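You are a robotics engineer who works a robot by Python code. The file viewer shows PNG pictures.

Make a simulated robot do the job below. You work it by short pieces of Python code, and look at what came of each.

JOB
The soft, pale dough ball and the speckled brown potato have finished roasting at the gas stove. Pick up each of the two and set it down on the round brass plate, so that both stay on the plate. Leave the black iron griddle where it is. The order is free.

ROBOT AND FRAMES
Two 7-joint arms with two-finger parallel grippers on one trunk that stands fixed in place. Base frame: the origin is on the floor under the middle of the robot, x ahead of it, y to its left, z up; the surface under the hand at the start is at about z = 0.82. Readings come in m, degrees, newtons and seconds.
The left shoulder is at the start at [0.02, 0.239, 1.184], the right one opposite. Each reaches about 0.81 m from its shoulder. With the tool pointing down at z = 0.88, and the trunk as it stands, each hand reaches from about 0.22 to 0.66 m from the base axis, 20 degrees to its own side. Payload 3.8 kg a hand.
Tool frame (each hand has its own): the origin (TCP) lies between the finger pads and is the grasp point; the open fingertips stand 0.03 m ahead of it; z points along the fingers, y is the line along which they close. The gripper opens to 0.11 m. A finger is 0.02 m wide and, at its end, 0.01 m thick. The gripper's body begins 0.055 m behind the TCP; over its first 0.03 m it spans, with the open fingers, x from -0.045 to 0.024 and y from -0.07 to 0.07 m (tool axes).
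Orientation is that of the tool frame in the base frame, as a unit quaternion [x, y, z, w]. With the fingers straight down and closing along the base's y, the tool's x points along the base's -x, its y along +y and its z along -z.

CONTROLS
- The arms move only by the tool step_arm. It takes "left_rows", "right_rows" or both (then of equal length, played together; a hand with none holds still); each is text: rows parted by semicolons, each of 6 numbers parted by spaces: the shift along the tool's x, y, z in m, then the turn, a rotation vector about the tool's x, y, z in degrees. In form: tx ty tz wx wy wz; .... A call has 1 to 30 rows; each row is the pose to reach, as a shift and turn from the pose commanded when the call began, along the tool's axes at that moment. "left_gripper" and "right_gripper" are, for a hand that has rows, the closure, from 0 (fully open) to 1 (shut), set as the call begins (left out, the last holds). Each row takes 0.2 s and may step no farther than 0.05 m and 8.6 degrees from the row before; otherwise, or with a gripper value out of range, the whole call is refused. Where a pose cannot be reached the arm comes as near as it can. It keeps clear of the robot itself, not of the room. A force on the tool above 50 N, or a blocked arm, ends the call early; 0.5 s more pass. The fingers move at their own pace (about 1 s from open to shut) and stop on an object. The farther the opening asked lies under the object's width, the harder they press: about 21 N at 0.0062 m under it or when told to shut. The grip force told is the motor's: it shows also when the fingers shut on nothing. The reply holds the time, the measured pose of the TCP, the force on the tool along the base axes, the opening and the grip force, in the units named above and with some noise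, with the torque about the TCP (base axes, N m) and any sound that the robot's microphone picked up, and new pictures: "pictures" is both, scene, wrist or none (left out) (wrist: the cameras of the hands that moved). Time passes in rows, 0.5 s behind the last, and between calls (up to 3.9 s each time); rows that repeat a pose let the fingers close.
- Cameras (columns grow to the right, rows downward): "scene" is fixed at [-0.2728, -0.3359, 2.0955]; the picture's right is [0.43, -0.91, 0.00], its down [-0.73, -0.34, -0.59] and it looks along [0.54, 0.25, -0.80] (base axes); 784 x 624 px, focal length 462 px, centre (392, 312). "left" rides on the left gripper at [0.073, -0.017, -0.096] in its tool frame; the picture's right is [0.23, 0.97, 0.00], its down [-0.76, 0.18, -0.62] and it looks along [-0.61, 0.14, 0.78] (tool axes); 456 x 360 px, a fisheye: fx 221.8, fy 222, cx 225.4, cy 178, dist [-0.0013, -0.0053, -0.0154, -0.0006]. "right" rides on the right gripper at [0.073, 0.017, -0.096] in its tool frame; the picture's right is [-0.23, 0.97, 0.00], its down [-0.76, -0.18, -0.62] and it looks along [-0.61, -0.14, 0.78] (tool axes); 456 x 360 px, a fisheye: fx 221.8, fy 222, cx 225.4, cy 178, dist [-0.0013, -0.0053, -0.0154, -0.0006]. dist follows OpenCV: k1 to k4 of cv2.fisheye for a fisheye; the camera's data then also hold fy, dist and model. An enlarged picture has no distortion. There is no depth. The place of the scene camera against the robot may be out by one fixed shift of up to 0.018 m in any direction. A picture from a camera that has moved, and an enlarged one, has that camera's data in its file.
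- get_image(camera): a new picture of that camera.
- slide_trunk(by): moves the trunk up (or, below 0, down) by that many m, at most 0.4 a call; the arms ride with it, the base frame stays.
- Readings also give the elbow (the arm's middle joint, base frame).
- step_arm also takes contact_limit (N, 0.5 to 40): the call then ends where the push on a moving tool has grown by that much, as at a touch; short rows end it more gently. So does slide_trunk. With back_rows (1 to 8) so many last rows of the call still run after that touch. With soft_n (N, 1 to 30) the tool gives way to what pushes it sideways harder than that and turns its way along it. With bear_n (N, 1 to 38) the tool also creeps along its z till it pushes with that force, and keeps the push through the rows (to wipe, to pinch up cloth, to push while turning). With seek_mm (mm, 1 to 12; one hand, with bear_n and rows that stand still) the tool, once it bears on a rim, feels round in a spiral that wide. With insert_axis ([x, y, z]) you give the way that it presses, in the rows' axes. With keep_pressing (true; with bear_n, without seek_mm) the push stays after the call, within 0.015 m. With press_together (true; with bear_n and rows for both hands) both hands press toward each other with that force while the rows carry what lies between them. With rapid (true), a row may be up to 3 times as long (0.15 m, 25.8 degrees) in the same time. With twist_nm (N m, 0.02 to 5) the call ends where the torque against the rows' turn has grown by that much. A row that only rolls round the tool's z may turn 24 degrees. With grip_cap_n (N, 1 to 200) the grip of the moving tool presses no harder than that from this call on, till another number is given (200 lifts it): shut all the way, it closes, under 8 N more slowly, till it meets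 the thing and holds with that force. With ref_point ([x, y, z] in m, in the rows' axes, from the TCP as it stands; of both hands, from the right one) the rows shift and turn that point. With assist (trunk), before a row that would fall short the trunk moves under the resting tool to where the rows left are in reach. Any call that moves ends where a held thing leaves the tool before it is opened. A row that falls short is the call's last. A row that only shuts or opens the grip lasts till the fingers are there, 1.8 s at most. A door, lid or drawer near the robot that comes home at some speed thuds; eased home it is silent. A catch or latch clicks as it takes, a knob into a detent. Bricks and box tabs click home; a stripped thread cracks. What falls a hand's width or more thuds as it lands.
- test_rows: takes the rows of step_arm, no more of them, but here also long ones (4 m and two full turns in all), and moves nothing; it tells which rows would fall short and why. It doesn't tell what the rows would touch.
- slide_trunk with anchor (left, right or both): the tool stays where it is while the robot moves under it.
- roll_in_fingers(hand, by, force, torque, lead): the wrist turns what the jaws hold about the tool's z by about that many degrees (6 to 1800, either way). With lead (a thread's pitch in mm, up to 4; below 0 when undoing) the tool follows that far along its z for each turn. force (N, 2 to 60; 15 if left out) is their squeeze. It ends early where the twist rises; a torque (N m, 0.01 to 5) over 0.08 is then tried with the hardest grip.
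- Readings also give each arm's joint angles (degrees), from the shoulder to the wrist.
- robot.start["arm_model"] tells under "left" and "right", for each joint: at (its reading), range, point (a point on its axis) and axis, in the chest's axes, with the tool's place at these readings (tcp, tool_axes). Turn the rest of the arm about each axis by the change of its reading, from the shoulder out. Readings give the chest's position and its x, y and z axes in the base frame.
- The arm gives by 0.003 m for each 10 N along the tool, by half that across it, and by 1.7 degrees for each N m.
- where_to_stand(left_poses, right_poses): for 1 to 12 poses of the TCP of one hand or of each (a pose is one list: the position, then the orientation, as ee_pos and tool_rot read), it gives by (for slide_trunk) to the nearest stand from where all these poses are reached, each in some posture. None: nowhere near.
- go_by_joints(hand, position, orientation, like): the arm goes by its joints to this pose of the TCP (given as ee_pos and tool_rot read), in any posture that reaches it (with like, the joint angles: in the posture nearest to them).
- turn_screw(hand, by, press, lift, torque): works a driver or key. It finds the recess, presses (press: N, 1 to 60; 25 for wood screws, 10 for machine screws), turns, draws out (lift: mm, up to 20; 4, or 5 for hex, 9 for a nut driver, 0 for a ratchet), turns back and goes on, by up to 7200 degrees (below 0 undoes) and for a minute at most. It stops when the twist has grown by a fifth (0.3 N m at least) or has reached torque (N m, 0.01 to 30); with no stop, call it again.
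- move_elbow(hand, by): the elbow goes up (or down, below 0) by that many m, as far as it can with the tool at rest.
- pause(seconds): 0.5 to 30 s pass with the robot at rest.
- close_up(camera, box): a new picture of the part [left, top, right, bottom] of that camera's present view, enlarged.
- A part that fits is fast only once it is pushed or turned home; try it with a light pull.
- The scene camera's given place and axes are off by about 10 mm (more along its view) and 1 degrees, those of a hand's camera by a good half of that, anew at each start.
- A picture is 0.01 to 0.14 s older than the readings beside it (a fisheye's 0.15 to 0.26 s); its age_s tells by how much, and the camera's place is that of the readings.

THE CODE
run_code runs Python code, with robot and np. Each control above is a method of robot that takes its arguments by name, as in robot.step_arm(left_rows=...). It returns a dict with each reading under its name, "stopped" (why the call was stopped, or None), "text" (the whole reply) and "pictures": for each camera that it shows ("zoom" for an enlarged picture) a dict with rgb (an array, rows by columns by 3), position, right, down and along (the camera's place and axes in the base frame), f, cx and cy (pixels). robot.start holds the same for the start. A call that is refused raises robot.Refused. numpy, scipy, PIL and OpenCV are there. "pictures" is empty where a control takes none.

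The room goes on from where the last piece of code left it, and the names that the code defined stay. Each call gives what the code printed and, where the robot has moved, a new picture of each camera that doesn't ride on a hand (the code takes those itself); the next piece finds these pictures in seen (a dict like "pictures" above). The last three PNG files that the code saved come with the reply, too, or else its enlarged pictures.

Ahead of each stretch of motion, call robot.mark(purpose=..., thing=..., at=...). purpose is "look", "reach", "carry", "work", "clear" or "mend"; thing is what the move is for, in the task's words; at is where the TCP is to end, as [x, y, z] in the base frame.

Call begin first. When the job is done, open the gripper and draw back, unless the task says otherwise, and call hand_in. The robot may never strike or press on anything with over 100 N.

Request:
begin()

```text
The code runs in /workdir/runs/start0.
time_s: 0.0
left_ee_pos: [0.4841, 0.1316, 1.1415]
left_tool_rot: [-0.001, 1.0, 0.0, -0.001]
left_contact_force: [-0.1, 0.5, -0.3]
left_wrist_torque: [0.01, 0.02, 0.04]
left_finger_gap: 0.1101
left_grip_force: 0.1
left_joint angles: [99.7, 27.2, -78.1, 84.6, -82.6, 106.9, -120.5]
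left_elbow: [0.3139, 0.3638, 1.2404]
right_ee_pos: [0.5148, -0.2926, 1.2151]
right_tool_rot: [0.0, 1.0, 0.0, 0.0]
right_contact_force: [-0.2, -0.6, -0.3]
right_wrist_torque: [0.0, 0.01, 0.0]
right_finger_gap: 0.1099
right_grip_force: 0.1
right_joint angles: [108.7, 38.4, -80.1, 69.2, -83.2, 115.2, -146.4]
right_elbow: [0.2778, -0.4155, 1.2775]
trunk travel left (down, up): [-0.281, 0.289]
chest position: [0.0002, -0.0003, 1.1841]
chest axes: [[1.0, 0.0004, 0.0], [-0.0004, 1.0, 0.0], [0.0, 0.0, 1.0]]
at 0 s; pictures: scene
```

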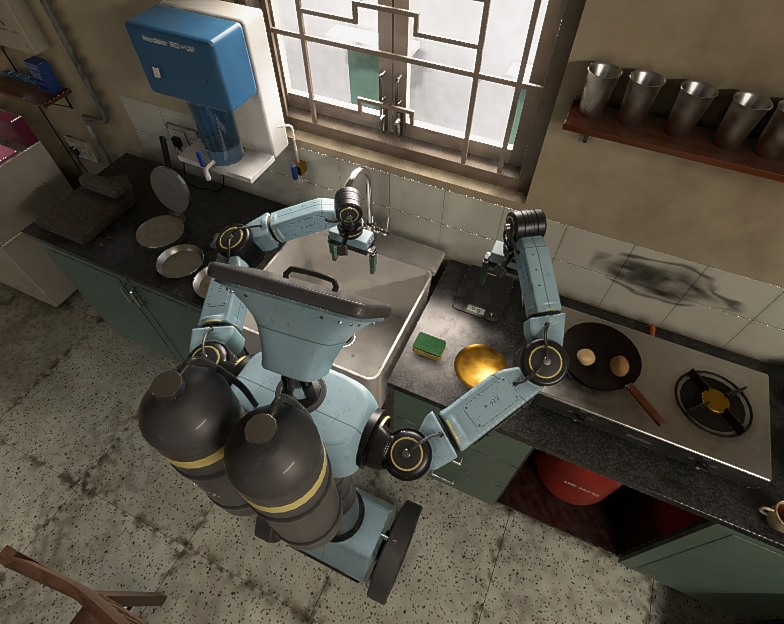

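```python
from PIL import Image
print(robot.start.keys())
print({k:v for k,v in robot.start['pictures']['scene'].items() if k!='rgb'})
z1=robot.close_up(camera='scene',box=[550,300,680,430])
z2=robot.close_up(camera='scene',box=[420,310,550,420])
r=robot.get_image(camera='right')
for n,z in (('a',z1),('b',z2),('c',r)):
    for k,p in z['pictures'].items():
        Image.fromarray(p['rgb']).save(n+'.png'); print(k,p['rgb'].shape,{k:v for k,v in p.items() if k!='rgb'})
print(robot.start['arm_model'])
```

```text
dict_keys(['stopped', 'text', 'time_s', 'left_ee_pos', 'left_tool_rot', 'left_contact_force', 'left_wrist_torque', 'left_finger_gap', 'left_grip_force', 'left_joint angles', 'left_elbow', 'right_ee_pos', 'right_tool_rot', 'right_contact_force', 'right_wrist_torque', 'right_finger_gap', 'right_grip_force', 'right_joint angles', 'right_elbow', 'trunk travel left (down, up)', 'chest position', 'chest axes', 'pictures', 'arm_model'])
{'position': array([-0.2728, -0.3359,  2.0955]), 'right': array([ 0.4254, -0.905 ,  0.    ]), 'down': array([-0.7279, -0.3422, -0.5942]), 'along': array([ 0.5377,  0.2528, -0.8043]), 'f': 461.8, 'cx': 392.0, 'cy': 312.0, 'age_s': 0.026}
zoom (624, 784, 3) {'position': array([-0.2728, -0.3359,  2.0955]), 'right': array([ 0.4254, -0.905 ,  0.    ]), 'down': array([-0.7279, -0.3422, -0.5942]), 'along': array([ 0.5377,  0.2528, -0.8043]), 'f': 2216.7, 'cx': -678.4, 'cy': 57.6, 'age_s': 0.026}
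zoom (624, 784, 3) {'position': array([-0.2728, -0.3359,  2.0955]), 'right': array([ 0.4254, -0.905 ,  0.    ]), 'down': array([-0.7279, -0.3422, -0.5942]), 'along': array([ 0.5377,  0.2528, -0.8043]), 'f': 2619.7, 'cx': -135.6, 'cy': 11.3, 'age_s': 0.026}
right (360, 456, 3) {'position': array([ 0.4413, -0.2756,  1.3105]), 'right': array([0.2286, 0.9735, 0.    ]), 'down': array([ 0.7608, -0.1786,  0.624 ]), 'along': array([ 0.6075, -0.1426, -0.7814]), 'f': 221.8, 'cx': 225.4, 'cy': 178.0, 'fy': 222.0, 'dist': array([-0.0013, -0.0053, -0.0154, -0.0006]), 'model': 'fisheye', 'age_s': 0.213}
{'left': {'at': [99.73, 27.2, -78.15, 84.63, -82.58, 106.92, -120.52], 'range': [[-66.0, 170.0], [-23.0, 147.0], [-147.0, 147.0], [2.0, 144.0], [-164.0, 164.0], [-115.0, 115.0], [-172.0, 172.0]], 'point': [[0.02, 0.1698, 0.0], [0.02, 0.2388, 0.0], [0.1048, 0.283, 0.0145], [0.3146, 0.3604, 0.0567], [0.3857, 0.2978, 0.088], [0.4841, 0.1311, 0.1469], [0.4841, 0.1311, 0.0919]], 'axis': [[0.0, -1.0, 0.0], [-0.1689, 0.0, 0.9856], [-0.8767, -0.4571, -0.1502], [0.2578, -0.1827, -0.9488], [-0.4865, 0.8238, -0.2908], [0.8611, 0.5085, 0.0], [0.0, -0.0001, 1.0]], 'slides': [False, False, False, False, False, False, False], 'tcp': [0.4841, 0.1311, -0.0431], 'tool_axes': [[-1.0, -0.0008, 0.0], [-0.0008, 1.0, 0.0001], [0.0, 0.0001, -1.0]]}, 'right': {'at': [108.68, 38.4, -80.06, 69.18, -83.22, 115.16, -146.41], 'range': [[-66.0, 170.0], [-23.0, 147.0], [-147.0, 147.0], [2.0, 144.0], [-164.0, 164.0], [-115.0, 115.0], [-172.0, 172.0]], 'point': [[0.02, -0.1698, 0.0], [0.02, -0.2388, 0.0], [0.0918, -0.2989, 0.0243], [0.2749, -0.4162, 0.0915], [0.3617, -0.3938, 0.1352], [0.5143, -0.2925, 0.2213], [0.5143, -0.2925, 0.1663]], 'axis': [[0.0, -1.0, 0.0], [0.3202, 0.0, -0.9473], [0.7424, -0.6211, 0.251], [-0.417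, -0.1353, 0.8988], [0.754, 0.5007, 0.4252], [-0.5533, 0.833, 0.0001], [0.0, 0.0001, -1.0]], 'slides': [False, False, False, False, False, False, False], 'tcp': [0.5143, -0.2925, 0.0313], 'tool_axes': [[-1.0, 0.0, 0.0], [0.0, 1.0, 0.0001], [0.0, 0.0001, -1.0]]}}
at 0 s; pictures: a.png, b.png, c.png
```

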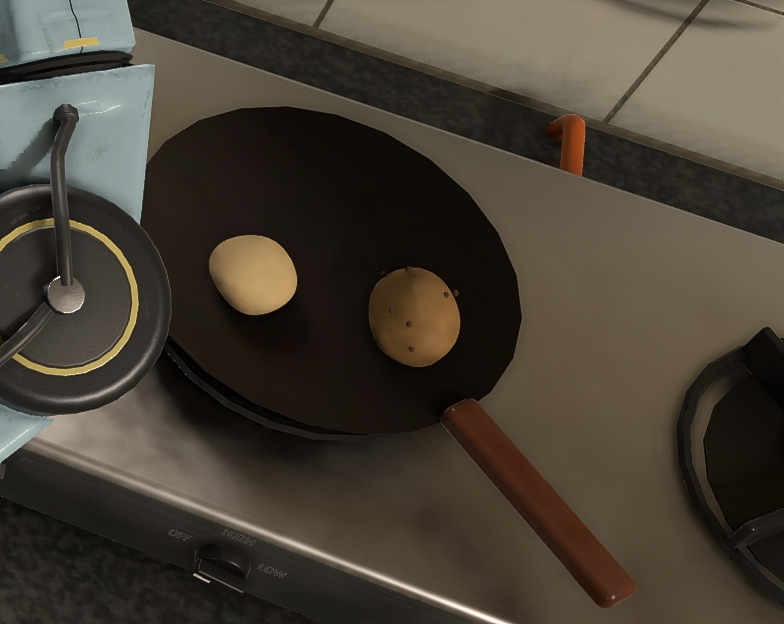

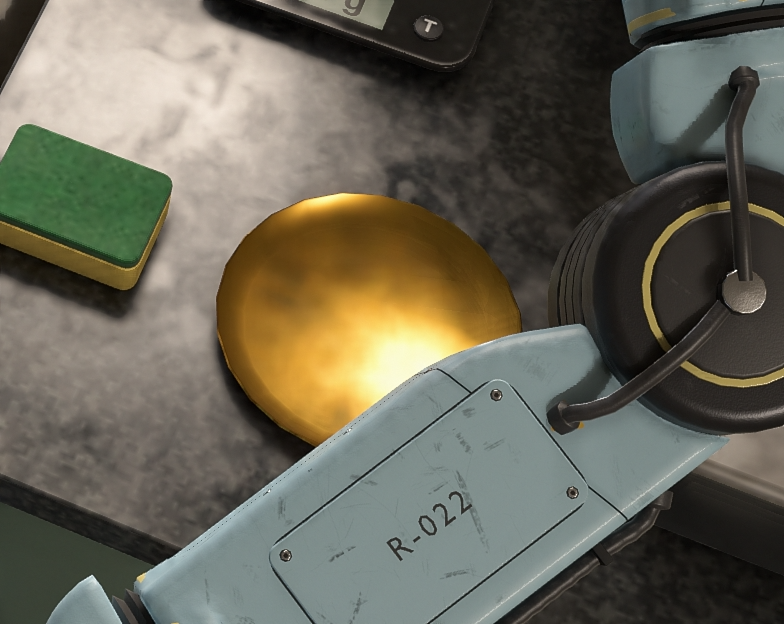

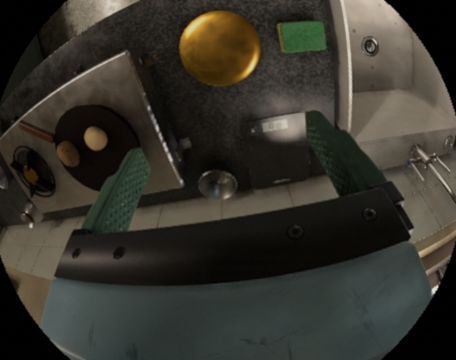

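```python
z3=robot.close_up(camera='right',box=[30,95,145,195])
z4=robot.close_up(camera='right',box=[165,0,275,100])
for n,z in (('a',z3),('b',z4)):
    for k,p in z['pictures'].items():
        Image.fromarray(p['rgb']).save(n+'.png'); print(k,p['rgb'].shape,{k:v for k,v in p.items() if k!='rgb'})
```

```text
zoom (456, 456, 3) {'position': array([ 0.4413, -0.2756,  1.3105]), 'right': array([0.2286, 0.9735, 0.    ]), 'down': array([ 0.7608, -0.1786,  0.624 ]), 'along': array([ 0.6075, -0.1426, -0.7814]), 'f': 464.4, 'cx': 632.3, 'cy': 337.0, 'age_s': 0.213}
zoom (456, 456, 3) {'position': array([ 0.4413, -0.2756,  1.3105]), 'right': array([0.2286, 0.9735, 0.    ]), 'down': array([ 0.7608, -0.1786,  0.624 ]), 'along': array([ 0.6075, -0.1426, -0.7814]), 'f': 630.8, 'cx': 249.9, 'cy': 687.2, 'age_s': 0.213}
at 0 s; pictures: a.png, b.png
```

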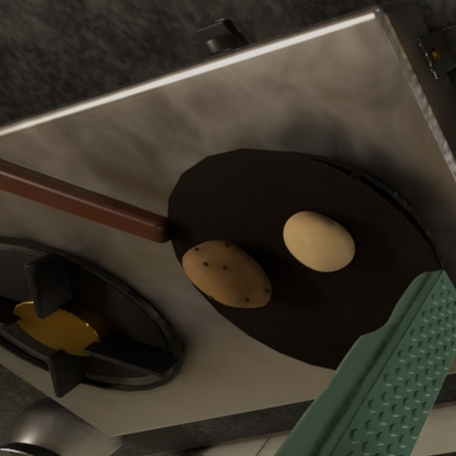

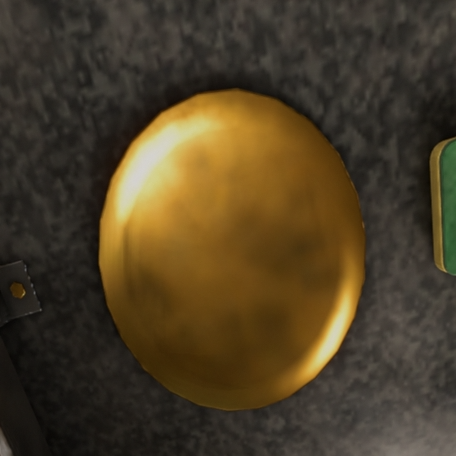

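```python
def ray(p,u,v):
    d=np.array(p['right'])*(u-p['cx'])/p['f']+np.array(p['down'])*(v-p['cy'])/p.get('fy',p['f'])+np.array(p['along'])
    return np.array(p['position']),d/np.linalg.norm(d)
def tri(rs):
    A=np.zeros((3,3));b=np.zeros(3)
    for o,d in rs:
        M=np.eye(3)-np.outer(d,d);A+=M;b+=M@o
    x=np.linalg.solve(A,b)
    return x,[float(np.linalg.norm((np.eye(3)-np.outer(d,d))@(x-o))) for o,d in rs]
def onz(p,u,v,z):
    o,d=ray(p,u,v);return o+d*(z-o[2])/d[2]
def proj(p,X):
    d=np.array(X)-p['position'];z=d@p['along']
    return np.array([p['cx']+p['f']*(d@p['right'])/z,p['cy']+p.get('fy',p['f'])*(d@p['down'])/z])
np.set_printoptions(precision=4,suppress=True)
Z1,Z2,Z3,Z4=[z['pictures']['zoom'] for z in (z1,z2,z3,z4)]
print('dough',tri([ray(Z1,253,274),ray(Z3,319,241)]))
print('pot',tri([ray(Z1,414,317),ray(Z3,227,274)]))
print('handle',tri([ray(Z1,458,410),ray(Z3,167,230)]))
print('plate',tri([ray(Z2,370,328),ray(Z4,232,249)]))
for z in (0.82,0.835):
    pts=np.array([onz(Z4,u,v,z) for u,v in [(235,89),(99,250),(232,409),(366,245),(135,138),(330,141),(140,365),(325,367)]])
    A=np.c_[2*pts[:,:2],np.ones(len(pts))];s=np.linalg.lstsq(A,(pts[:,:2]**2).sum(1),rcond=None)[0];print(z,s[:2],np.sqrt(s[2]+s[0]**2+s[1]**2))
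    pts=np.array([onz(Z2,u,v,z) for u,v in [(345,193),(217,305),(521,320),(314,446),(250,230),(470,236),(245,391)]])
    A=np.c_[2*pts[:,:2],np.ones(len(pts))];s=np.linalg.lstsq(A,(pts[:,:2]**2).sum(1),rcond=None)[0];print(z,s[:2],np.sqrt(s[2]+s[0]**2+s[1]**2))
for z in (0.93,0.95,0.97):
    pts=np.array([onz(Z3,u,v,z) for u,v in [(167,208),(205,157),(245,149),(300,154),(360,183),(420,228),(210,305),(270,347),(325,368)]])
    A=np.c_[2*pts[:,:2],np.ones(len(pts))];s=np.linalg.lstsq(A,(pts[:,:2]**2).sum(1),rcond=None)[0];print(z,s[:2],np.sqrt(s[2]+s[0]**2+s[1]**2))
    pts=np.array([onz(Z1,u,v,z) for u,v in [(150,160),(205,116),(290,106),(390,133),(480,208),(521,318),(492,391),(380,434),(250,400),(175,345)]])
    A=np.c_[2*pts[:,:2],np.ones(len(pts))];s=np.linalg.lstsq(A,(pts[:,:2]**2).sum(1),rcond=None)[0];print(z,s[:2],np.sqrt(s[2]+s[0]**2+s[1]**2))
```

```text
dough (array([ 0.5449, -0.539 ,  0.999 ]), [0.0026640299129285557, 0.0026640299129287175])
pot (array([ 0.5539, -0.6268,  0.9994]), [0.0033336454908856335, 0.0033336454908854908])
handle (array([ 0.5167, -0.6631,  0.9811]), [0.0036944979526342186, 0.0036944979526340425])
plate (array([ 0.4665, -0.2884,  0.8785]), [0.0036351212203629174, 0.0036351212203628476])
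0.82 [ 0.4817 -0.2966] 0.0862044183290412
0.82 [ 0.5048 -0.2806] 0.08497542950876401
0.835 [ 0.4805 -0.296 ] 0.08356819758503259
0.835 [ 0.4957 -0.2813] 0.08397611046318978
0.93 [ 0.6002 -0.6211] 0.12167051806395193
0.93 [ 0.6264 -0.5892] 0.11686722627334932
0.95 [ 0.5919 -0.6029] 0.11527522145086755
0.95 [ 0.6109 -0.5849] 0.1148617826650567
0.97 [ 0.5835 -0.5847] 0.10887992483778074
0.97 [ 0.5955 -0.5805] 0.11285633905676176
at 0 s; pictures: none, as the robot has not moved
```

```python
from scipy.spatial.transform import Rotation as Rot, Slerp
R0=Rot.from_quat([0,1,0,0])
def ori(yaw,lean):
    return Rot.from_euler('z',yaw,degrees=True)*Rot.from_euler('y',-lean,degrees=True)*R0
print(ori(-35,25).as_matrix())
cmd={'p':np.array(robot.start['right_ee_pos']),'R':Rot.from_quat(robot.start['right_tool_rot'])}
def rowtxt(poses):
    out=[]
    for p,R in poses:
        t=cmd['R'].inv().apply(np.array(p)-cmd['p']);w=(cmd['R'].inv()*R).as_rotvec(degrees=True)
        out.append(' '.join('%.5f'%x for x in list(t)+list(w)))
    return '; '.join(out)
for P in ([0.555,-0.55,0.98],[0.57,-0.645,0.98]):
  for yaw in (-10,-35,-60):
    for lean in (15,25,35):
        R=ori(yaw,lean);pre=np.array(P)-0.1*R.as_matrix()[:,2]
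        t=robot.test_rows(right_rows=rowtxt([(pre,R),(P,R)]))
        print(P,yaw,lean,t['text'][:400])
```

```text
[[-0.7424  0.5736  0.3462]
 [ 0.5198  0.8192 -0.2424]
 [-0.4226 -0.     -0.9063]]
[0.555, -0.55, 0.98] -10 15 every row is in reach
[0.555, -0.55, 0.98] -10 25 every row is in reach
[0.555, -0.55, 0.98] -10 35 every row is in reach
[0.555, -0.55, 0.98] -35 15 every row is in reach
[0.555, -0.55, 0.98] -35 25 every row is in reach
[0.555, -0.55, 0.98] -35 35 every row is in reach
[0.555, -0.55, 0.98] -60 15 every row is in reach
[0.555, -0.55, 0.98] -60 25 every row is in reach
[0.555, -0.55, 0.98] -60 35 every row is in reach
[0.57, -0.645, 0.98] -10 15 right hand would fall short: row 1, 2 (row 1: joint 7 at its end (1 is at the shoulder); short by 0.128 m and 7.0 degrees; no clear posture reaches the last pose from here; it does with the tool turned by [-5.0, -30.0, 0.0] degrees about the base axes; with assist the robot looks for a place from which the rows are in reach)
[0.57, -0.645, 0.98] -10 25 right hand would fall short: row 1, 2 (row 1: joint 7 at its end (1 is at the shoulder); short by 0.076 m and 5.0 degrees; another posture of the arm reaches the last pose; with assist the robot looks for a place from which the rows are in reach)
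[0.57, -0.645, 0.98] -10 35 right hand would fall short: row 1, 2 (row 1: joint 7 at its end (1 is at the shoulder); short by 0.025 m and 2.0 degrees; another posture of the arm reaches the last pose; with assist the robot looks for a place from which the rows are in reach)
[0.57, -0.645, 0.98] -35 15 right hand would fall short: row 2 (row 2: joint 7 at its end (1 is at the shoulder); short by 0.042 m and 0.0 degrees; no clear posture reaches the last pose from here; it does with the tool turned by [-17.0, -25.0, 0.0] degrees about the base axes; with assist the robot looks for a place from which the rows are in reach)
[0.57, -0.645, 0.98] -35 25 every row is in reach
[0.57, -0.645, 0.98] -35 35 every row is in reach
[0.57, -0.645, 0.98] -60 15 right hand would fall short: row 2 (row 2: the arm is stretched; short by 0.062 m and 0.0 degrees; no clear posture reaches the last pose from here; it does with the tool turned by [-8.0, -28.0, 5.0] degrees about the base axes; with assist the robot looks for a place from which the rows are in reach)
[0.57, -0.645, 0.98] -60 25 every row is in reach
[0.57, -0.645, 0.98] -60 35 every row is in reach
at 0 s; pictures: scene
```

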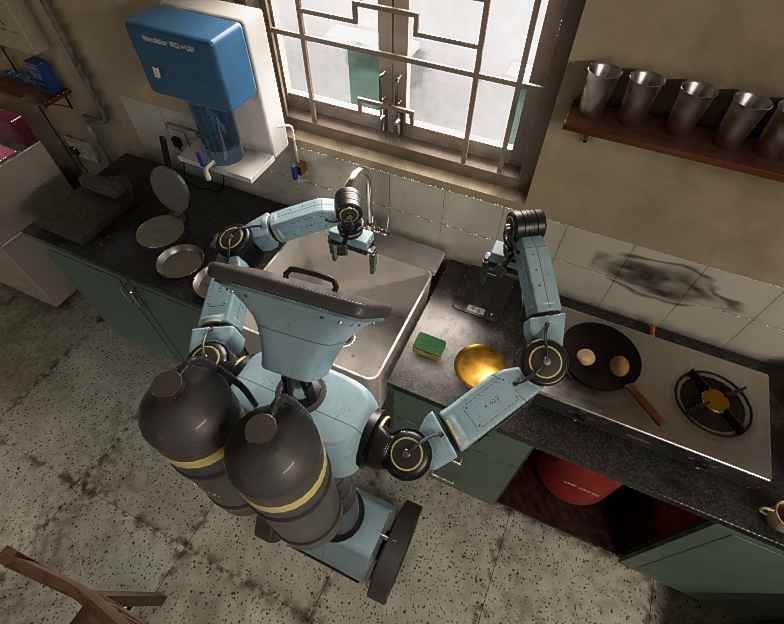

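```python
import cv2
from scipy.optimize import least_squares
def contour(p,seed,thr=55):
    im=cv2.GaussianBlur(p['rgb'],(3,3),0).astype(int)
    m=((im[...,0]>thr)&(im[...,0]-im[...,2]>25)).astype(np.uint8)
    m=cv2.morphologyEx(m,cv2.MORPH_CLOSE,np.ones((5,5),np.uint8))
    m=cv2.morphologyEx(m,cv2.MORPH_OPEN,cv2.getStructuringElement(cv2.MORPH_ELLIPSE,(13,13)))
    n,l=cv2.connectedComponents(m);m=(l==l[seed[1],seed[0]]).astype(np.uint8)
    c=max(cv2.findContours(m,cv2.RETR_EXTERNAL,cv2.CHAIN_APPROX_NONE)[0],key=len)[:,0,:]
    return c.astype(float)
def ell_res(c,ax,yaw,p,cont,off=(0,0)):
    M=np.diag(1/np.array(ax))@Rot.from_euler('z',-yaw).as_matrix()
    o=M@(p['position']-c)
    D=np.outer((cont[:,0]+off[0]-p['cx'])/p['f'],p['right'])+np.outer((cont[:,1]+off[1]-p['cy'])/p['f'],p['down'])+p['along']
    D=D@M.T;D/=np.linalg.norm(D,axis=1)[:,None]
    return (np.linalg.norm(np.cross(D,o),axis=1)-1)*np.prod(ax)**(1/3)
def fit(views,c0):
    def f(x):
        r=[]
        for i,(p,c) in enumerate(views):
            off=x[7+2*i:9+2*i]
            r.append(ell_res(x[:3],np.abs(x[3:6]),x[6],p,c,off*p['f'])/0.0005/np.sqrt(len(c))*4)
            r.append(off/0.012)
        return np.concatenate(r)
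    best=min((least_squares(f,np.r_[c0,0.028,0.022,0.022,y,np.zeros(2*len(views))],x_scale=0.01) for y in (0,0.8,1.6,2.4)),key=lambda s:s.cost)
    x=best.x;print('c',x[:3],'ax',x[3:6],'yaw',np.degrees(x[6])%180,'off',x[7:],'cost',best.cost);return x
cd1=contour(Z1,(253,274));cd3=contour(Z3,(319,241));cp1=contour(Z1,(414,305));cp3=contour(Z3,(235,280),50)
for n,p,cs in (('a',Z1,(cd1,cp1)),('b',Z3,(cd3,cp3))):
    im=p['rgb'].copy()
    for c in cs: im[c[:,1].astype(int),c[:,0].astype(int)]=(0,255,0)
    Image.fromarray(im).save(n+'.png')
fit([(Z1,cd1),(Z3,cd3)],[0.545,-0.539,1.0]);fit([(Z1,cp1),(Z3,cp3)],[0.554,-0.627,1.0])
```

```text
c [ 0.5552 -0.5599  0.9759] ax [0.0256 0.0241 0.0134] yaw 18.12989135959372 off [0.0102 0.0107 0.0008 0.01  ] cost 31.741986208692555
c [ 0.549  -0.6077  1.0196] ax [0.0306 0.0258 0.    ] yaw 177.03161667853973 off [-0.0122 -0.0081  0.0051  0.0114] cost 1.2901525420978028
at 0 s; pictures: a.png, b.png
```

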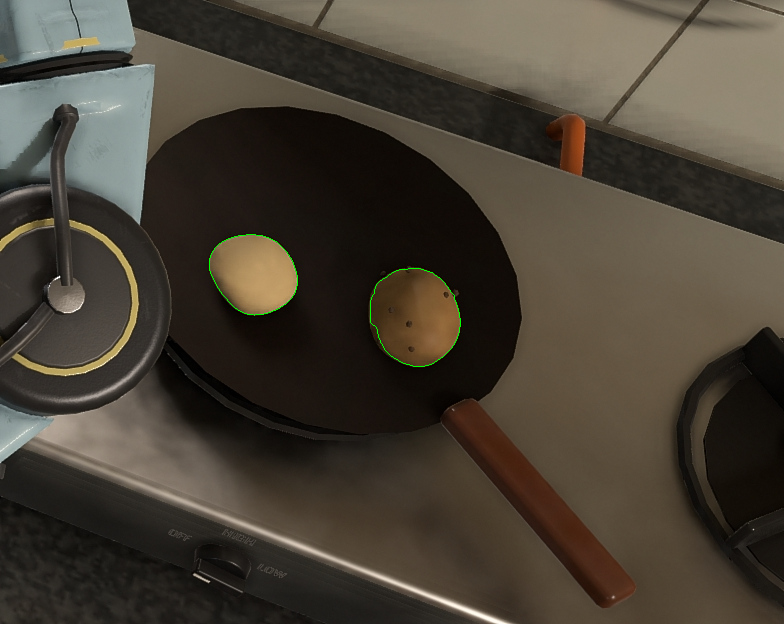

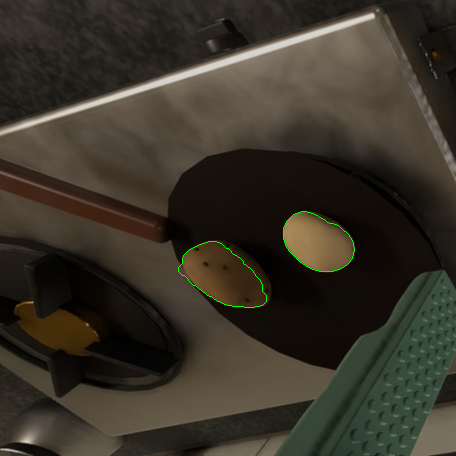

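```python
def ease(s): return s*s*(3-2*s)
def path(ctrl,R1,n):
    # Bezier from the commanded pose through control points, eased
    P=[cmd['p']]+[np.array(c,float) for c in ctrl]
    sl=Slerp([0,1],Rot.concatenate([cmd['R'],R1]));out=[]
    for i in range(1,n+1):
        s=ease(i/n);Q=P
        while len(Q)>1: Q=[a*(1-s)+b*s for a,b in zip(Q[:-1],Q[1:])]
        out.append((Q[0],sl(s)))
    return out
def show(r):
    print({k:r[k] for k in r if k.startswith('right') or k in('stopped','time_s','chest position') or 'sound' in k})
def go(poses,**kw):
    r=robot.step_arm(right_rows=rowtxt(poses),**kw)
    if r['stopped']: cmd['p']=np.array(r['right_ee_pos']);cmd['R']=Rot.from_quat(r['right_tool_rot'])
    else: cmd['p'],cmd['R']=np.array(poses[-1][0]),poses[-1][1]
    show(r);return r
Rd=ori(-45,18);pre=np.array([0.55,-0.55,0.985])-0.105*Rd.as_matrix()[:,2]
ps=path([[0.52,-0.48,1.19],pre],Rd,12)
t=robot.test_rows(right_rows=rowtxt(ps));print(t['text'])
if 'every row' in t['text']:
    robot.mark(purpose='reach',thing='dough ball',at=[float(x) for x in pre])
    r=go(ps,right_gripper=0.27)
    W1=robot.get_image(camera='right')['pictures']['right'];Image.fromarray(W1['rgb']).resize((912,720)).save('a.png')
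```

```text
every row is in reach
{'stopped': None, 'time_s': 2.9, 'right_ee_pos': [0.5259, -0.5283, 1.0853], 'right_tool_rot': [0.377, 0.913, -0.056, 0.143], 'right_contact_force': [-0.4, -0.8, -0.7], 'right_wrist_torque': [-0.01, 0.01, -0.01], 'right_finger_gap': 0.0801, 'right_grip_force': 0.1, 'right_joint angles': [105.6, 62.6, -98.7, 73.1, -99.1, 86.6, -125.2], 'right_elbow': [0.1881, -0.5132, 1.2262], "right joints allow a turn about the tool's z of": [300.0, -40.0], 'chest position': [0.0001, -0.0004, 1.1838]}
at 3 s; pictures: scene, a.png
```

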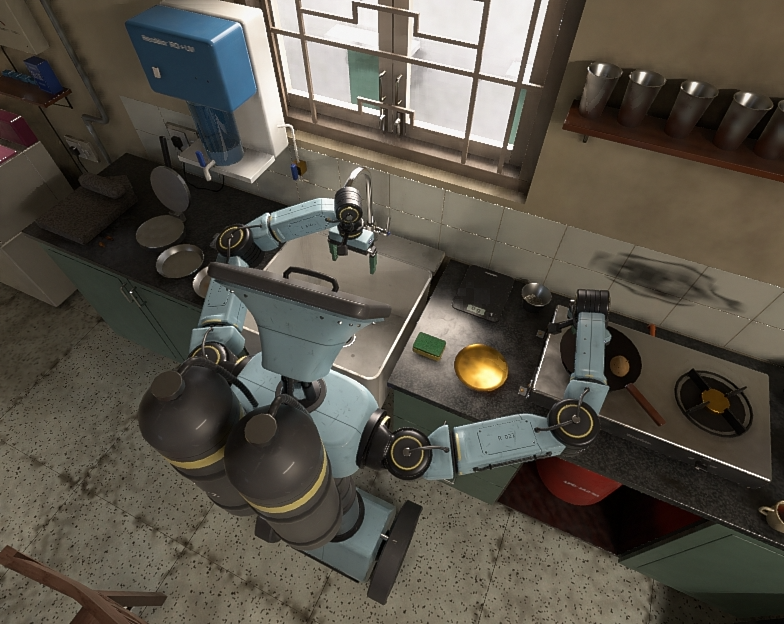

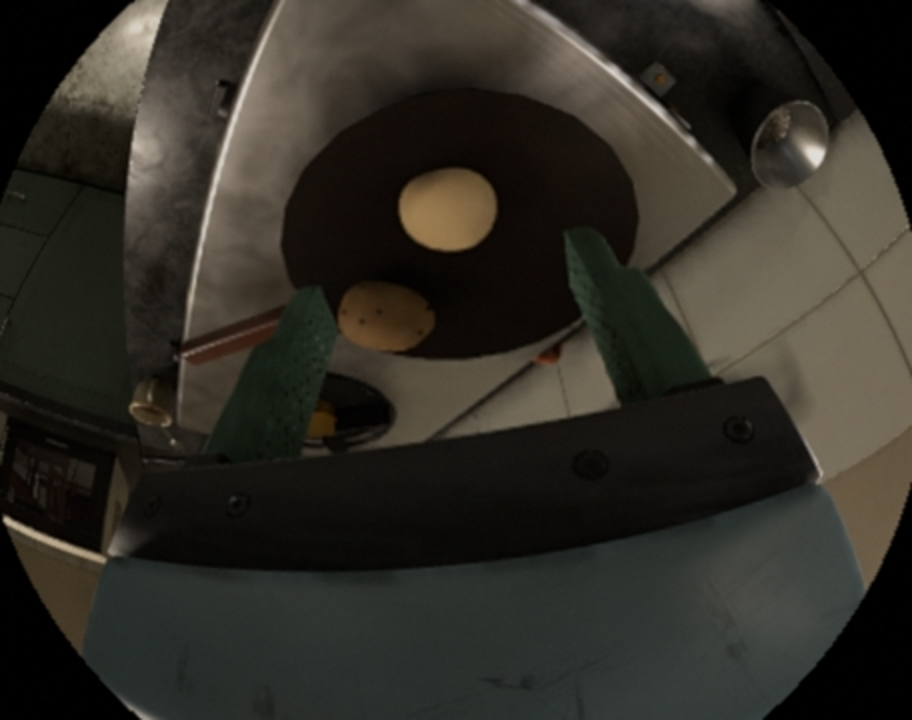

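```python
Z5=robot.close_up(camera='right',box=[150,65,270,185])['pictures']['zoom']
Z6=robot.close_up(camera='right',box=[120,25,335,200])['pictures']['zoom']
Z7=robot.close_up(camera='scene',box=[410,270,570,410])['pictures']['zoom']
def sv(p,n,g=1.0,s=2):
    im=(255*(p['rgb']/255.)**g).astype(np.uint8)
    Image.fromarray(im).resize((im.shape[1]*s,im.shape[0]*s),Image.BICUBIC).save(n+'.png')
sv(Z5,'a',0.7);sv(Z6,'b',0.6);sv(Z7,'c',0.8,1)
for p in (Z5,Z6,Z7): print(p['rgb'].shape,{k:v for k,v in p.items() if k!='rgb'})
```

```text
(456, 456, 3) {'position': array([ 0.4686, -0.447 ,  1.1537]), 'right': array([0.84  , 0.5376, 0.0738]), 'down': array([ 0.2509, -0.5053,  0.8256]), 'along': array([ 0.4811, -0.675 , -0.5594]), 'f': 737.8, 'cx': 289.4, 'cy': 431.8, 'age_s': 0.205}
(456, 456, 3) {'position': array([ 0.4686, -0.447 ,  1.1537]), 'right': array([0.84  , 0.5376, 0.0738]), 'down': array([ 0.2509, -0.5053,  0.8256]), 'along': array([ 0.4811, -0.675 , -0.5594]), 'f': 347.6, 'cx': 222.2, 'cy': 371.9, 'age_s': 0.205}
(624, 784, 3) {'position': array([-0.2728, -0.3359,  2.0955]), 'right': array([ 0.4254, -0.905 ,  0.    ]), 'down': array([-0.7279, -0.3422, -0.5942]), 'along': array([ 0.5377,  0.2528, -0.8043]), 'f': 2058.3, 'cx': -44.8, 'cy': 187.2, 'age_s': 0.019}
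at 3 s; pictures: a.png, b.png, c.png
```

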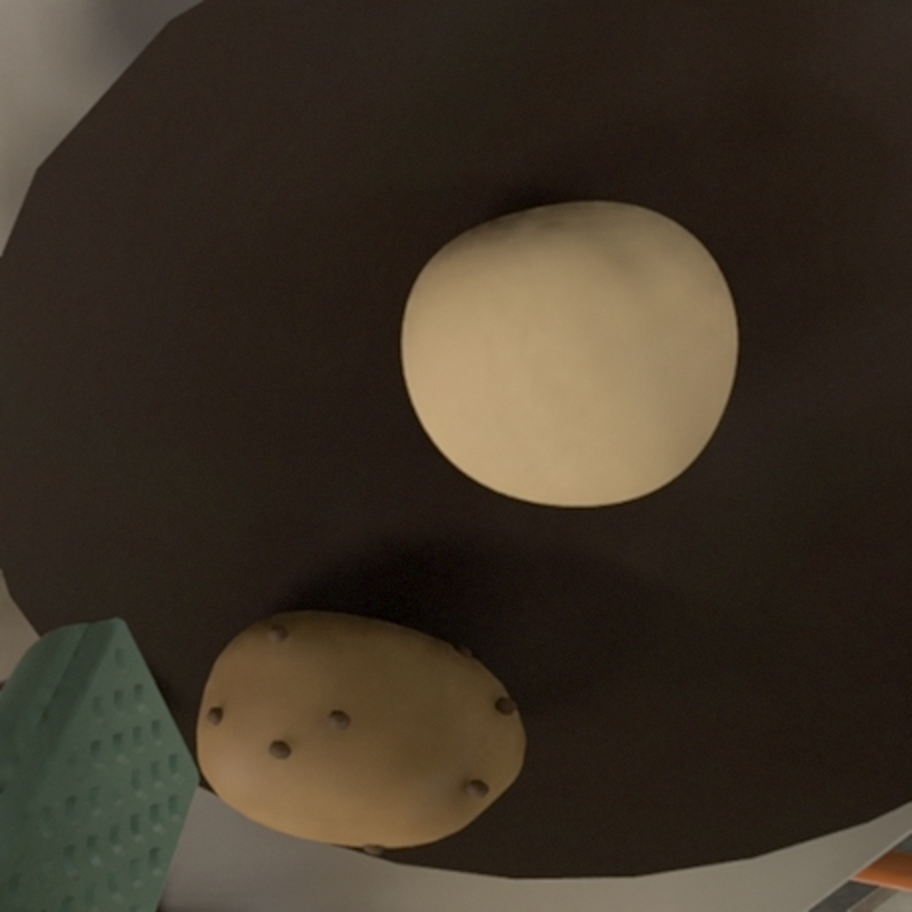

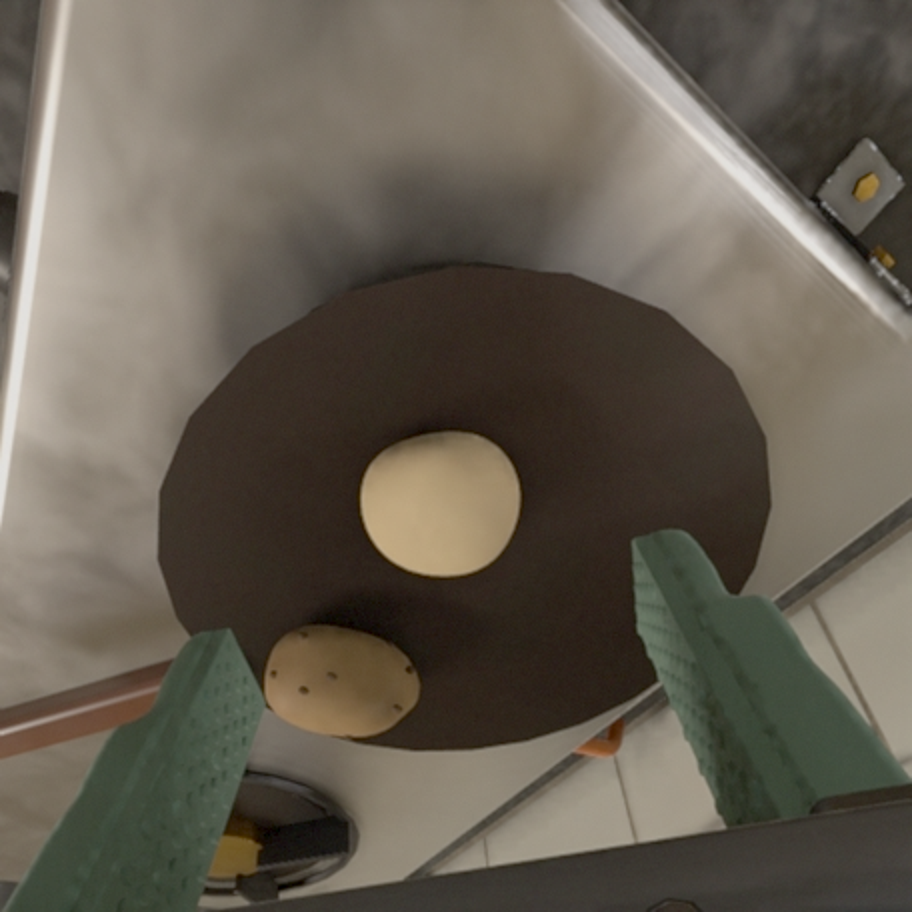

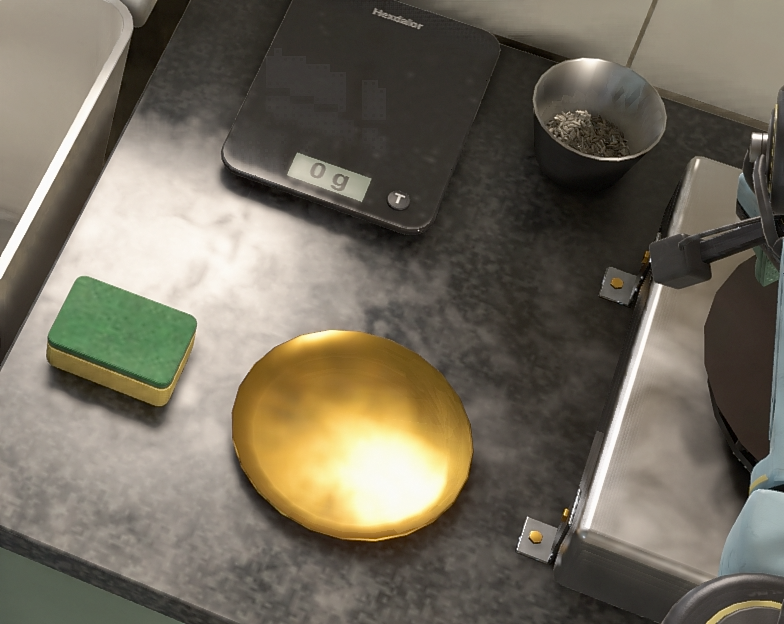

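```python
W0=dict(Z3);W0.update(f=221.8,fy=222.0,cx=225.4,cy=178.0)
def und(u,v):
    K=np.array([[221.8,0,225.4],[0,222,178],[0,0,1]]);q=cv2.fisheye.undistortPoints(np.array([[[u,v]]],float),K,np.array([-0.0013,-0.0053,-0.0154,-0.0006]),P=K);return tuple(q[0,0])
def corr(p,e):
    B=np.c_[p['right'],p['down'],p['along']];B2=B@Rot.from_rotvec(e[3:]).as_matrix()
    q=dict(p);q['position']=p['position']+B@e[:3];q['right'],q['down'],q['along']=B2.T;return q
h=lambda u,v:((u-0.5)/2,(v-0.5)/2)
obs={
'A':[(Z5,h(280,749)),(Z3,(206,264)),(Z1,(409,323.5))],
'B':[(Z5,h(338,719)),(Z3,(225,267)),(Z1,(391,310))],
'C':[(Z5,h(215,716)),(Z3,(196,249)),(Z1,(411,349))],
'D':[(Z5,h(277,633)),(Z3,(227,245)),(Z1,(380,343))],
'E':[(Z5,h(505,706)),(Z3,(267,290)),(Z1,(383,273))],
'F':[(Z5,h(477,788)),(Z3,(247,300)),(Z1,(408,269))],
'G':[(Z5,h(373,849)),(Z1,(446,294))],
'bolt1':[(Z4,(17,290)),(Z7,(535,537))],
'bolt2':[(Z6,h(866,186)),(Z7,(617,283)),(W0,und(186,143.5))],
'corner':[(Z3,(378,11)),(Z7,(583,533))],
'T':[(Z7,(398,200)),(W0,und(256,130))],
}
rimS=[(340,330),(232,420),(472,445),(372,540),(260,360),(428,361),(262,493),(445,507),(305,527)]
rimW=[(235,89),(99,250),(232,409),(366,245),(135,138),(330,141),(140,365),(325,367)]
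gr6=[h(*x) for x in [(160,490),(190,415),(252,346),(352,291),(460,266),(570,274),(665,311),(732,369),(767,437),(771,505),(160,565),(470,749),(545,735),(610,710)]]
gr3=[(167,208),(205,157),(245,149),(300,154),(210,305),(270,347),(325,368)]
gr1=[(150,160),(205,116),(290,106),(390,133),(480,208),(521,318),(492,391),(250,400)]
isS=lambda p:p['position'][2]>2
names=list(obs)
def cam(p,x): return corr(p,x[:6] if isS(p) else x[6:12])
def res(x):
    r=[x[:3]/0.013,x[3:6]/np.radians(0.8),x[6:9]/0.004,x[9:12]/np.radians(0.5)]
    for i,n in enumerate(names):
        X=x[20+3*i:23+3*i]
        for p,uv in obs[n]: r.append((proj(cam(p,x),X)-uv)/(1.5 if isS(p) else 1.2))
    for c,lst in ((x[12:16],((Z7,rimS),(Z4,rimW))),(x[16:20],((Z6,gr6),(Z3,gr3),(Z1,gr1)))):
        for p,l in lst:
            q=cam(p,x);r.append(np.array([np.linalg.norm(onz(q,u,v,c[2])[:2]-c[:2])-c[3] for u,v in l])/0.0015)
    return np.concatenate(r)
x0=np.r_[np.zeros(12),0.48,-0.29,0.84,0.083,0.59,-0.59,0.97,0.11,np.concatenate([tri([ray(p,*uv) for p,uv in obs[n]])[0] for n in names])]
s=least_squares(res,x0,x_scale=0.01);X=s.x;sd=np.sqrt(np.diag(np.linalg.inv(s.jac.T@s.jac)))
print(s.cost,len(s.fun));print('scene',X[:3],np.degrees(X[3:6]),'hand',X[6:9],np.degrees(X[9:12]))
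print('plate',X[12:16],sd[12:16],'griddle',X[16:20],sd[16:20])
for i,n in enumerate(names): print(n,X[20+3*i:23+3*i],sd[20+3*i:23+3*i])
cd5=contour(Z5,(285,177));cp5=contour(Z5,(190,375),45)
def fit2(views,c0):
    f=lambda x:np.concatenate([ell_res(x[:3],np.abs(x[3:6]),x[6],p,c)/0.0005/np.sqrt(len(c))*4 for p,c in views])
    b=min((least_squares(f,np.r_[c0,0.028,0.022,0.022,y],x_scale=0.01,bounds=([-9]*3+[0.012]*3+[-9],[9]*7)) for y in (0,0.8,1.6,2.4)),key=lambda s:s.cost)
    x=b.x;print('c',x[:3],'ax',x[3:6],'yaw',np.degrees(x[6])%180,'cost',b.cost);return x
ED=fit2([(cam(Z1,X),cd1),(cam(Z3,X),cd3),(cam(Z5,X),cd5)],[0.55,-0.55,0.98])
cp5=np.array([h(*a) for a in [(197,745),(203,695),(222,650),(255,622),(305,610),(370,618),(430,636),(480,664),(512,700),(526,740),(517,777),(480,815),(435,841),(385,848),(320,841),(260,821),(215,789)]])
cp3=np.array([(182,262),(190,248),(210,240),(232,245),(255,262),(269,282),(271,297),(260,307),(240,308),(215,299),(193,282)],float)
EP=fit2([(cam(Z1,X),cp1),(cam(Z3,X),cp3),(cam(Z5,X),cp5)],[0.56,-0.64,0.98])
```

```text
8.628732643582177 116
scene [ 0.0039  0.0077 -0.0096] [-0.1456  0.1563  0.2846] hand [0.0004 0.001  0.0009] [-0.4577  0.2534  0.153 ]
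plate [ 0.4864 -0.2945  0.8317  0.0839] [0.0026 0.0025 0.0068 0.0009] griddle [ 0.5955 -0.5986  0.9533  0.1143] [0.0026 0.0036 0.0045 0.0012]
A [ 0.5475 -0.6434  0.9884] [0.0024 0.0039 0.0043]
B [ 0.5539 -0.6332  0.9864] [0.0025 0.0039 0.0043]
C [ 0.5371 -0.6492  0.9804] [0.0023 0.0039 0.0043]
D [ 0.543  -0.6359  0.9685] [0.0024 0.0039 0.0044]
E [ 0.5852 -0.6276  0.9757] [0.0027 0.0039 0.0045]
F [ 0.5841 -0.6372  0.9888] [0.0027 0.004  0.0043]
G [ 0.5731 -0.6585  0.9928] [0.0026 0.004  0.0043]
bolt1 [ 0.4652 -0.4347  0.8243] [0.0021 0.003  0.006 ]
bolt2 [ 0.6925 -0.4332  0.8264] [0.0057 0.0034 0.0083]
corner [ 0.4295 -0.4547  0.9105] [0.0017 0.003  0.0054]
T [ 0.6982 -0.2615  0.8244] [0.012  0.0037 0.0176]
c [ 0.5573 -0.5599  0.9713] ax [0.0256 0.0245 0.013 ] yaw 17.059330363723962 cost 53.30249691126788
c [ 0.5658 -0.6496  0.9737] ax [0.0233 0.0319 0.0208] yaw 102.21864732265412 cost 54.82310041937727
at 3 s; pictures: none, as the robot has not moved
```

```python
gd=ED[:3]-0.019*Rd.as_matrix()[:,2];print(gd)
robot.mark(purpose='reach',thing='dough ball',at=[float(x) for x in gd])
r=go(path([gd],Rd,7))
Z8=robot.close_up(camera='right',box=[140,60,320,220])['pictures']['zoom'];sv(Z8,'a',0.7)
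print(proj(cam(Z8,X),ED[:3])*2)
```

```text
[ 0.5532 -0.5557  0.9894]
{'stopped': None, 'time_s': 4.6, 'right_ee_pos': [0.5532, -0.5549, 0.9896], 'right_tool_rot': [0.377, 0.913, -0.06, 0.145], 'right_contact_force': [-0.9, -0.3, 0.0], 'right_wrist_torque': [0.04, 0.04, 0.03], 'right_finger_gap': 0.0801, 'right_grip_force': 0.0, 'right_joint angles': [93.9, 58.5, -99.7, 61.7, -99.0, 73.4, -129.7], 'right_elbow': [0.2134, -0.4974, 1.1931], "right joints allow a turn about the tool's z of": [300.0, -40.0], 'chest position': [0.0003, -0.0003, 1.1838]}
[422.7046 563.0272]
at 5 s; pictures: scene, a.png
```

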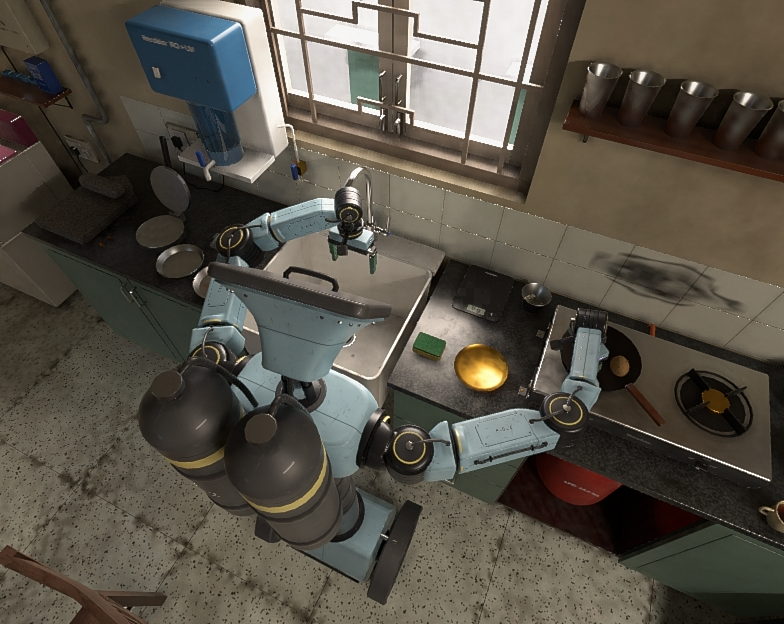

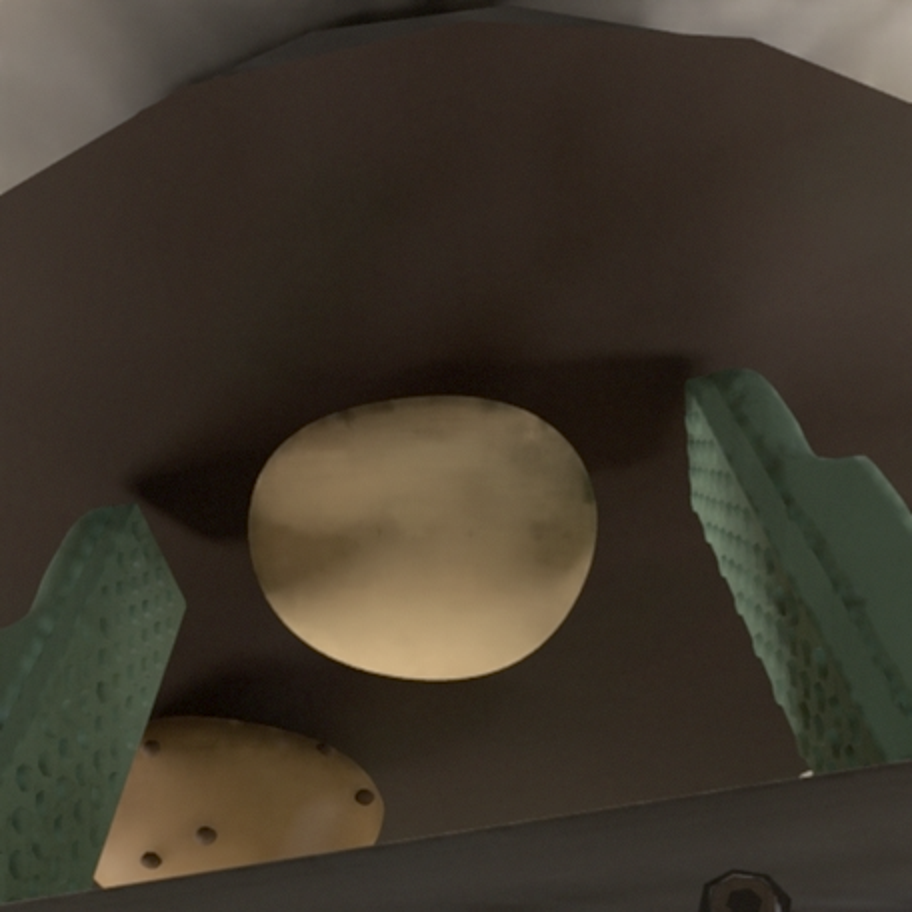

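```python
obs['A'].append((Z8,h(151,859)));obs['B'].append((Z8,h(206,835)));obs['D'].append((Z8,h(150,745)));obs['E'].append((Z8,h(364,797)))
s=least_squares(res,X,x_scale=0.01);X=s.x;sd=np.sqrt(np.diag(np.linalg.inv(s.jac.T@s.jac)))
print(s.cost,len(s.fun));print('scene',X[:3],np.degrees(X[3:6]),'hand',X[6:9],np.degrees(X[9:12]))
print('plate',X[12:16],sd[12:16],'griddle',X[16:20],sd[16:20])
for i,n in enumerate(names): print(n,X[20+3*i:23+3*i],sd[20+3*i:23+3*i])
cd8=np.array([h(*a) for a in [(248,525),(258,470),(300,427),(370,402),(440,394),(510,403),(565,437),(592,485),(596,535),(575,600),(520,657),(435,681),(350,664),(285,620),(256,570)]])
ED=fit2([(cam(Z1,X),cd1),(cam(Z3,X),cd3),(cam(Z5,X),cd5),(cam(Z8,X),cd8)],[0.55,-0.55,0.98])
EP=fit2([(cam(Z1,X),cp1),(cam(Z3,X),cp3),(cam(Z5,X),cp5)],[0.56,-0.64,0.98])
print('dough in tool',Rd.inv().apply(ED[:3]-np.array(r['right_ee_pos'])))
```

```text
11.932447620859806 124
scene [ 0.0049  0.0129 -0.0231] [-0.0402 -0.0135  0.1089] hand [0.     0.0013 0.0018] [-0.3162  0.2853  0.0232]
plate [ 0.4864 -0.2952  0.8259  0.0849] [0.0025 0.0023 0.006  0.0007] griddle [ 0.5977 -0.6018  0.949   0.1159] [0.0022 0.0029 0.004  0.0009]
A [ 0.5494 -0.6482  0.984 ] [0.002  0.0028 0.0037]
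B [ 0.5562 -0.6379  0.9819] [0.002  0.0028 0.0037]
C [ 0.5388 -0.6539  0.9763] [0.002  0.0029 0.0039]
D [ 0.5447 -0.6405  0.9638] [0.002  0.0028 0.0038]
E [ 0.5882 -0.6324  0.9703] [0.0022 0.003  0.0038]
F [ 0.5865 -0.6415  0.9847] [0.0022 0.0031 0.0039]
G [ 0.5753 -0.6631  0.989 ] [0.0022 0.003  0.0039]
bolt1 [ 0.4652 -0.4369  0.8188] [0.002  0.0025 0.0053]
bolt2 [ 0.6912 -0.4336  0.8265] [0.0055 0.0032 0.0081]
corner [ 0.4295 -0.4575  0.9054] [0.0016 0.0024 0.0047]
T [ 0.6985 -0.2611  0.8216] [0.0118 0.0036 0.0172]
c [ 0.5596 -0.5633  0.9658] ax [0.0259 0.0248 0.0157] yaw 23.333176891101637 cost 112.42957128958112
c [ 0.5679 -0.6541  0.9693] ax [0.0235 0.0323 0.0213] yaw 102.70200995012748 cost 56.94177830460084
dough in tool [-0.0026 -0.0014  0.0259]
at 5 s; pictures: none, as the robot has not moved
```

```python
gd2=cmd['p']+Rd.apply([-0.0015,-0.0005,0.0045]);print(gd2)
robot.mark(purpose='reach',thing='dough ball',at=[float(x) for x in gd2])
r=go(path([gd2],Rd,2)+[(gd2,Rd)]*4,right_gripper=1.0,grip_cap_n=4)
print(r['text'])
Z9=robot.close_up(camera='right',box=[140,60,320,220])['pictures']['zoom'];sv(Z9,'a',0.7)
```

```text
[ 0.5548 -0.5581  0.9856]
{'stopped': None, 'time_s': 6.5, 'right_ee_pos': [0.5535, -0.5579, 0.9865], 'right_tool_rot': [0.377, 0.913, -0.06, 0.146], 'right_contact_force': [0.3, -0.4, 3.8], 'right_mean force': [-0.2, 0.08, 2.19], 'right_wrist_torque': [-0.05, 0.0, 0.01], 'right_finger_gap': 0.056, 'right_grip_force': 0.4, 'right_joint angles': [93.4, 58.2, -99.6, 60.7, -99.0, 72.8, -130.3], 'right_elbow': [0.2152, -0.4968, 1.1921], "right joints allow a turn about the tool's z of": [300.0, -40.0], 'chest position': [0.0001, -0.0002, 1.1838]}
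time_s: 6.5
left_ee_pos: [0.484, 0.1317, 1.1416]
left_tool_rot: [-0.001, 1.0, 0.0, -0.001]
left_contact_force: [-0.4, -0.1, 0.0]
left_mean force: [-0.03, -0.18, 0.25]
left_wrist_torque: [-0.03, -0.01, 0.0]
left_finger_gap: 0.1101
left_grip_force: 0.0
left_joint angles: [99.8, 27.2, -78.1, 84.6, -82.6, 107.0, -120.5]
left_elbow: [0.3139, 0.3638, 1.2404]
right_ee_pos: [0.5535, -0.5579, 0.9865]
right_tool_rot: [0.377, 0.913, -0.06, 0.146]
right_contact_force: [0.3, -0.4, 3.8]
right_mean force: [-0.2, 0.08, 2.19]
right_wrist_torque: [-0.05, 0.0, 0.01]
right_finger_gap: 0.056
right_grip_force: 0.4
right_joint angles: [93.4, 58.2, -99.6, 60.7, -99.0, 72.8, -130.3]
right_elbow: [0.2152, -0.4968, 1.1921]
right joints allow a turn about the tool's z of: [300.0, -40.0]
trunk travel left (down, up): [-0.281, 0.289]
chest position: [0.0001, -0.0002, 1.1838]
chest axes: [[1.0, 0.0, 0.0001], [0.0, 1.0, -0.0001], [-0.0001, 0.0001, 1.0]]
at 7 s; pictures: scene, a.png
```

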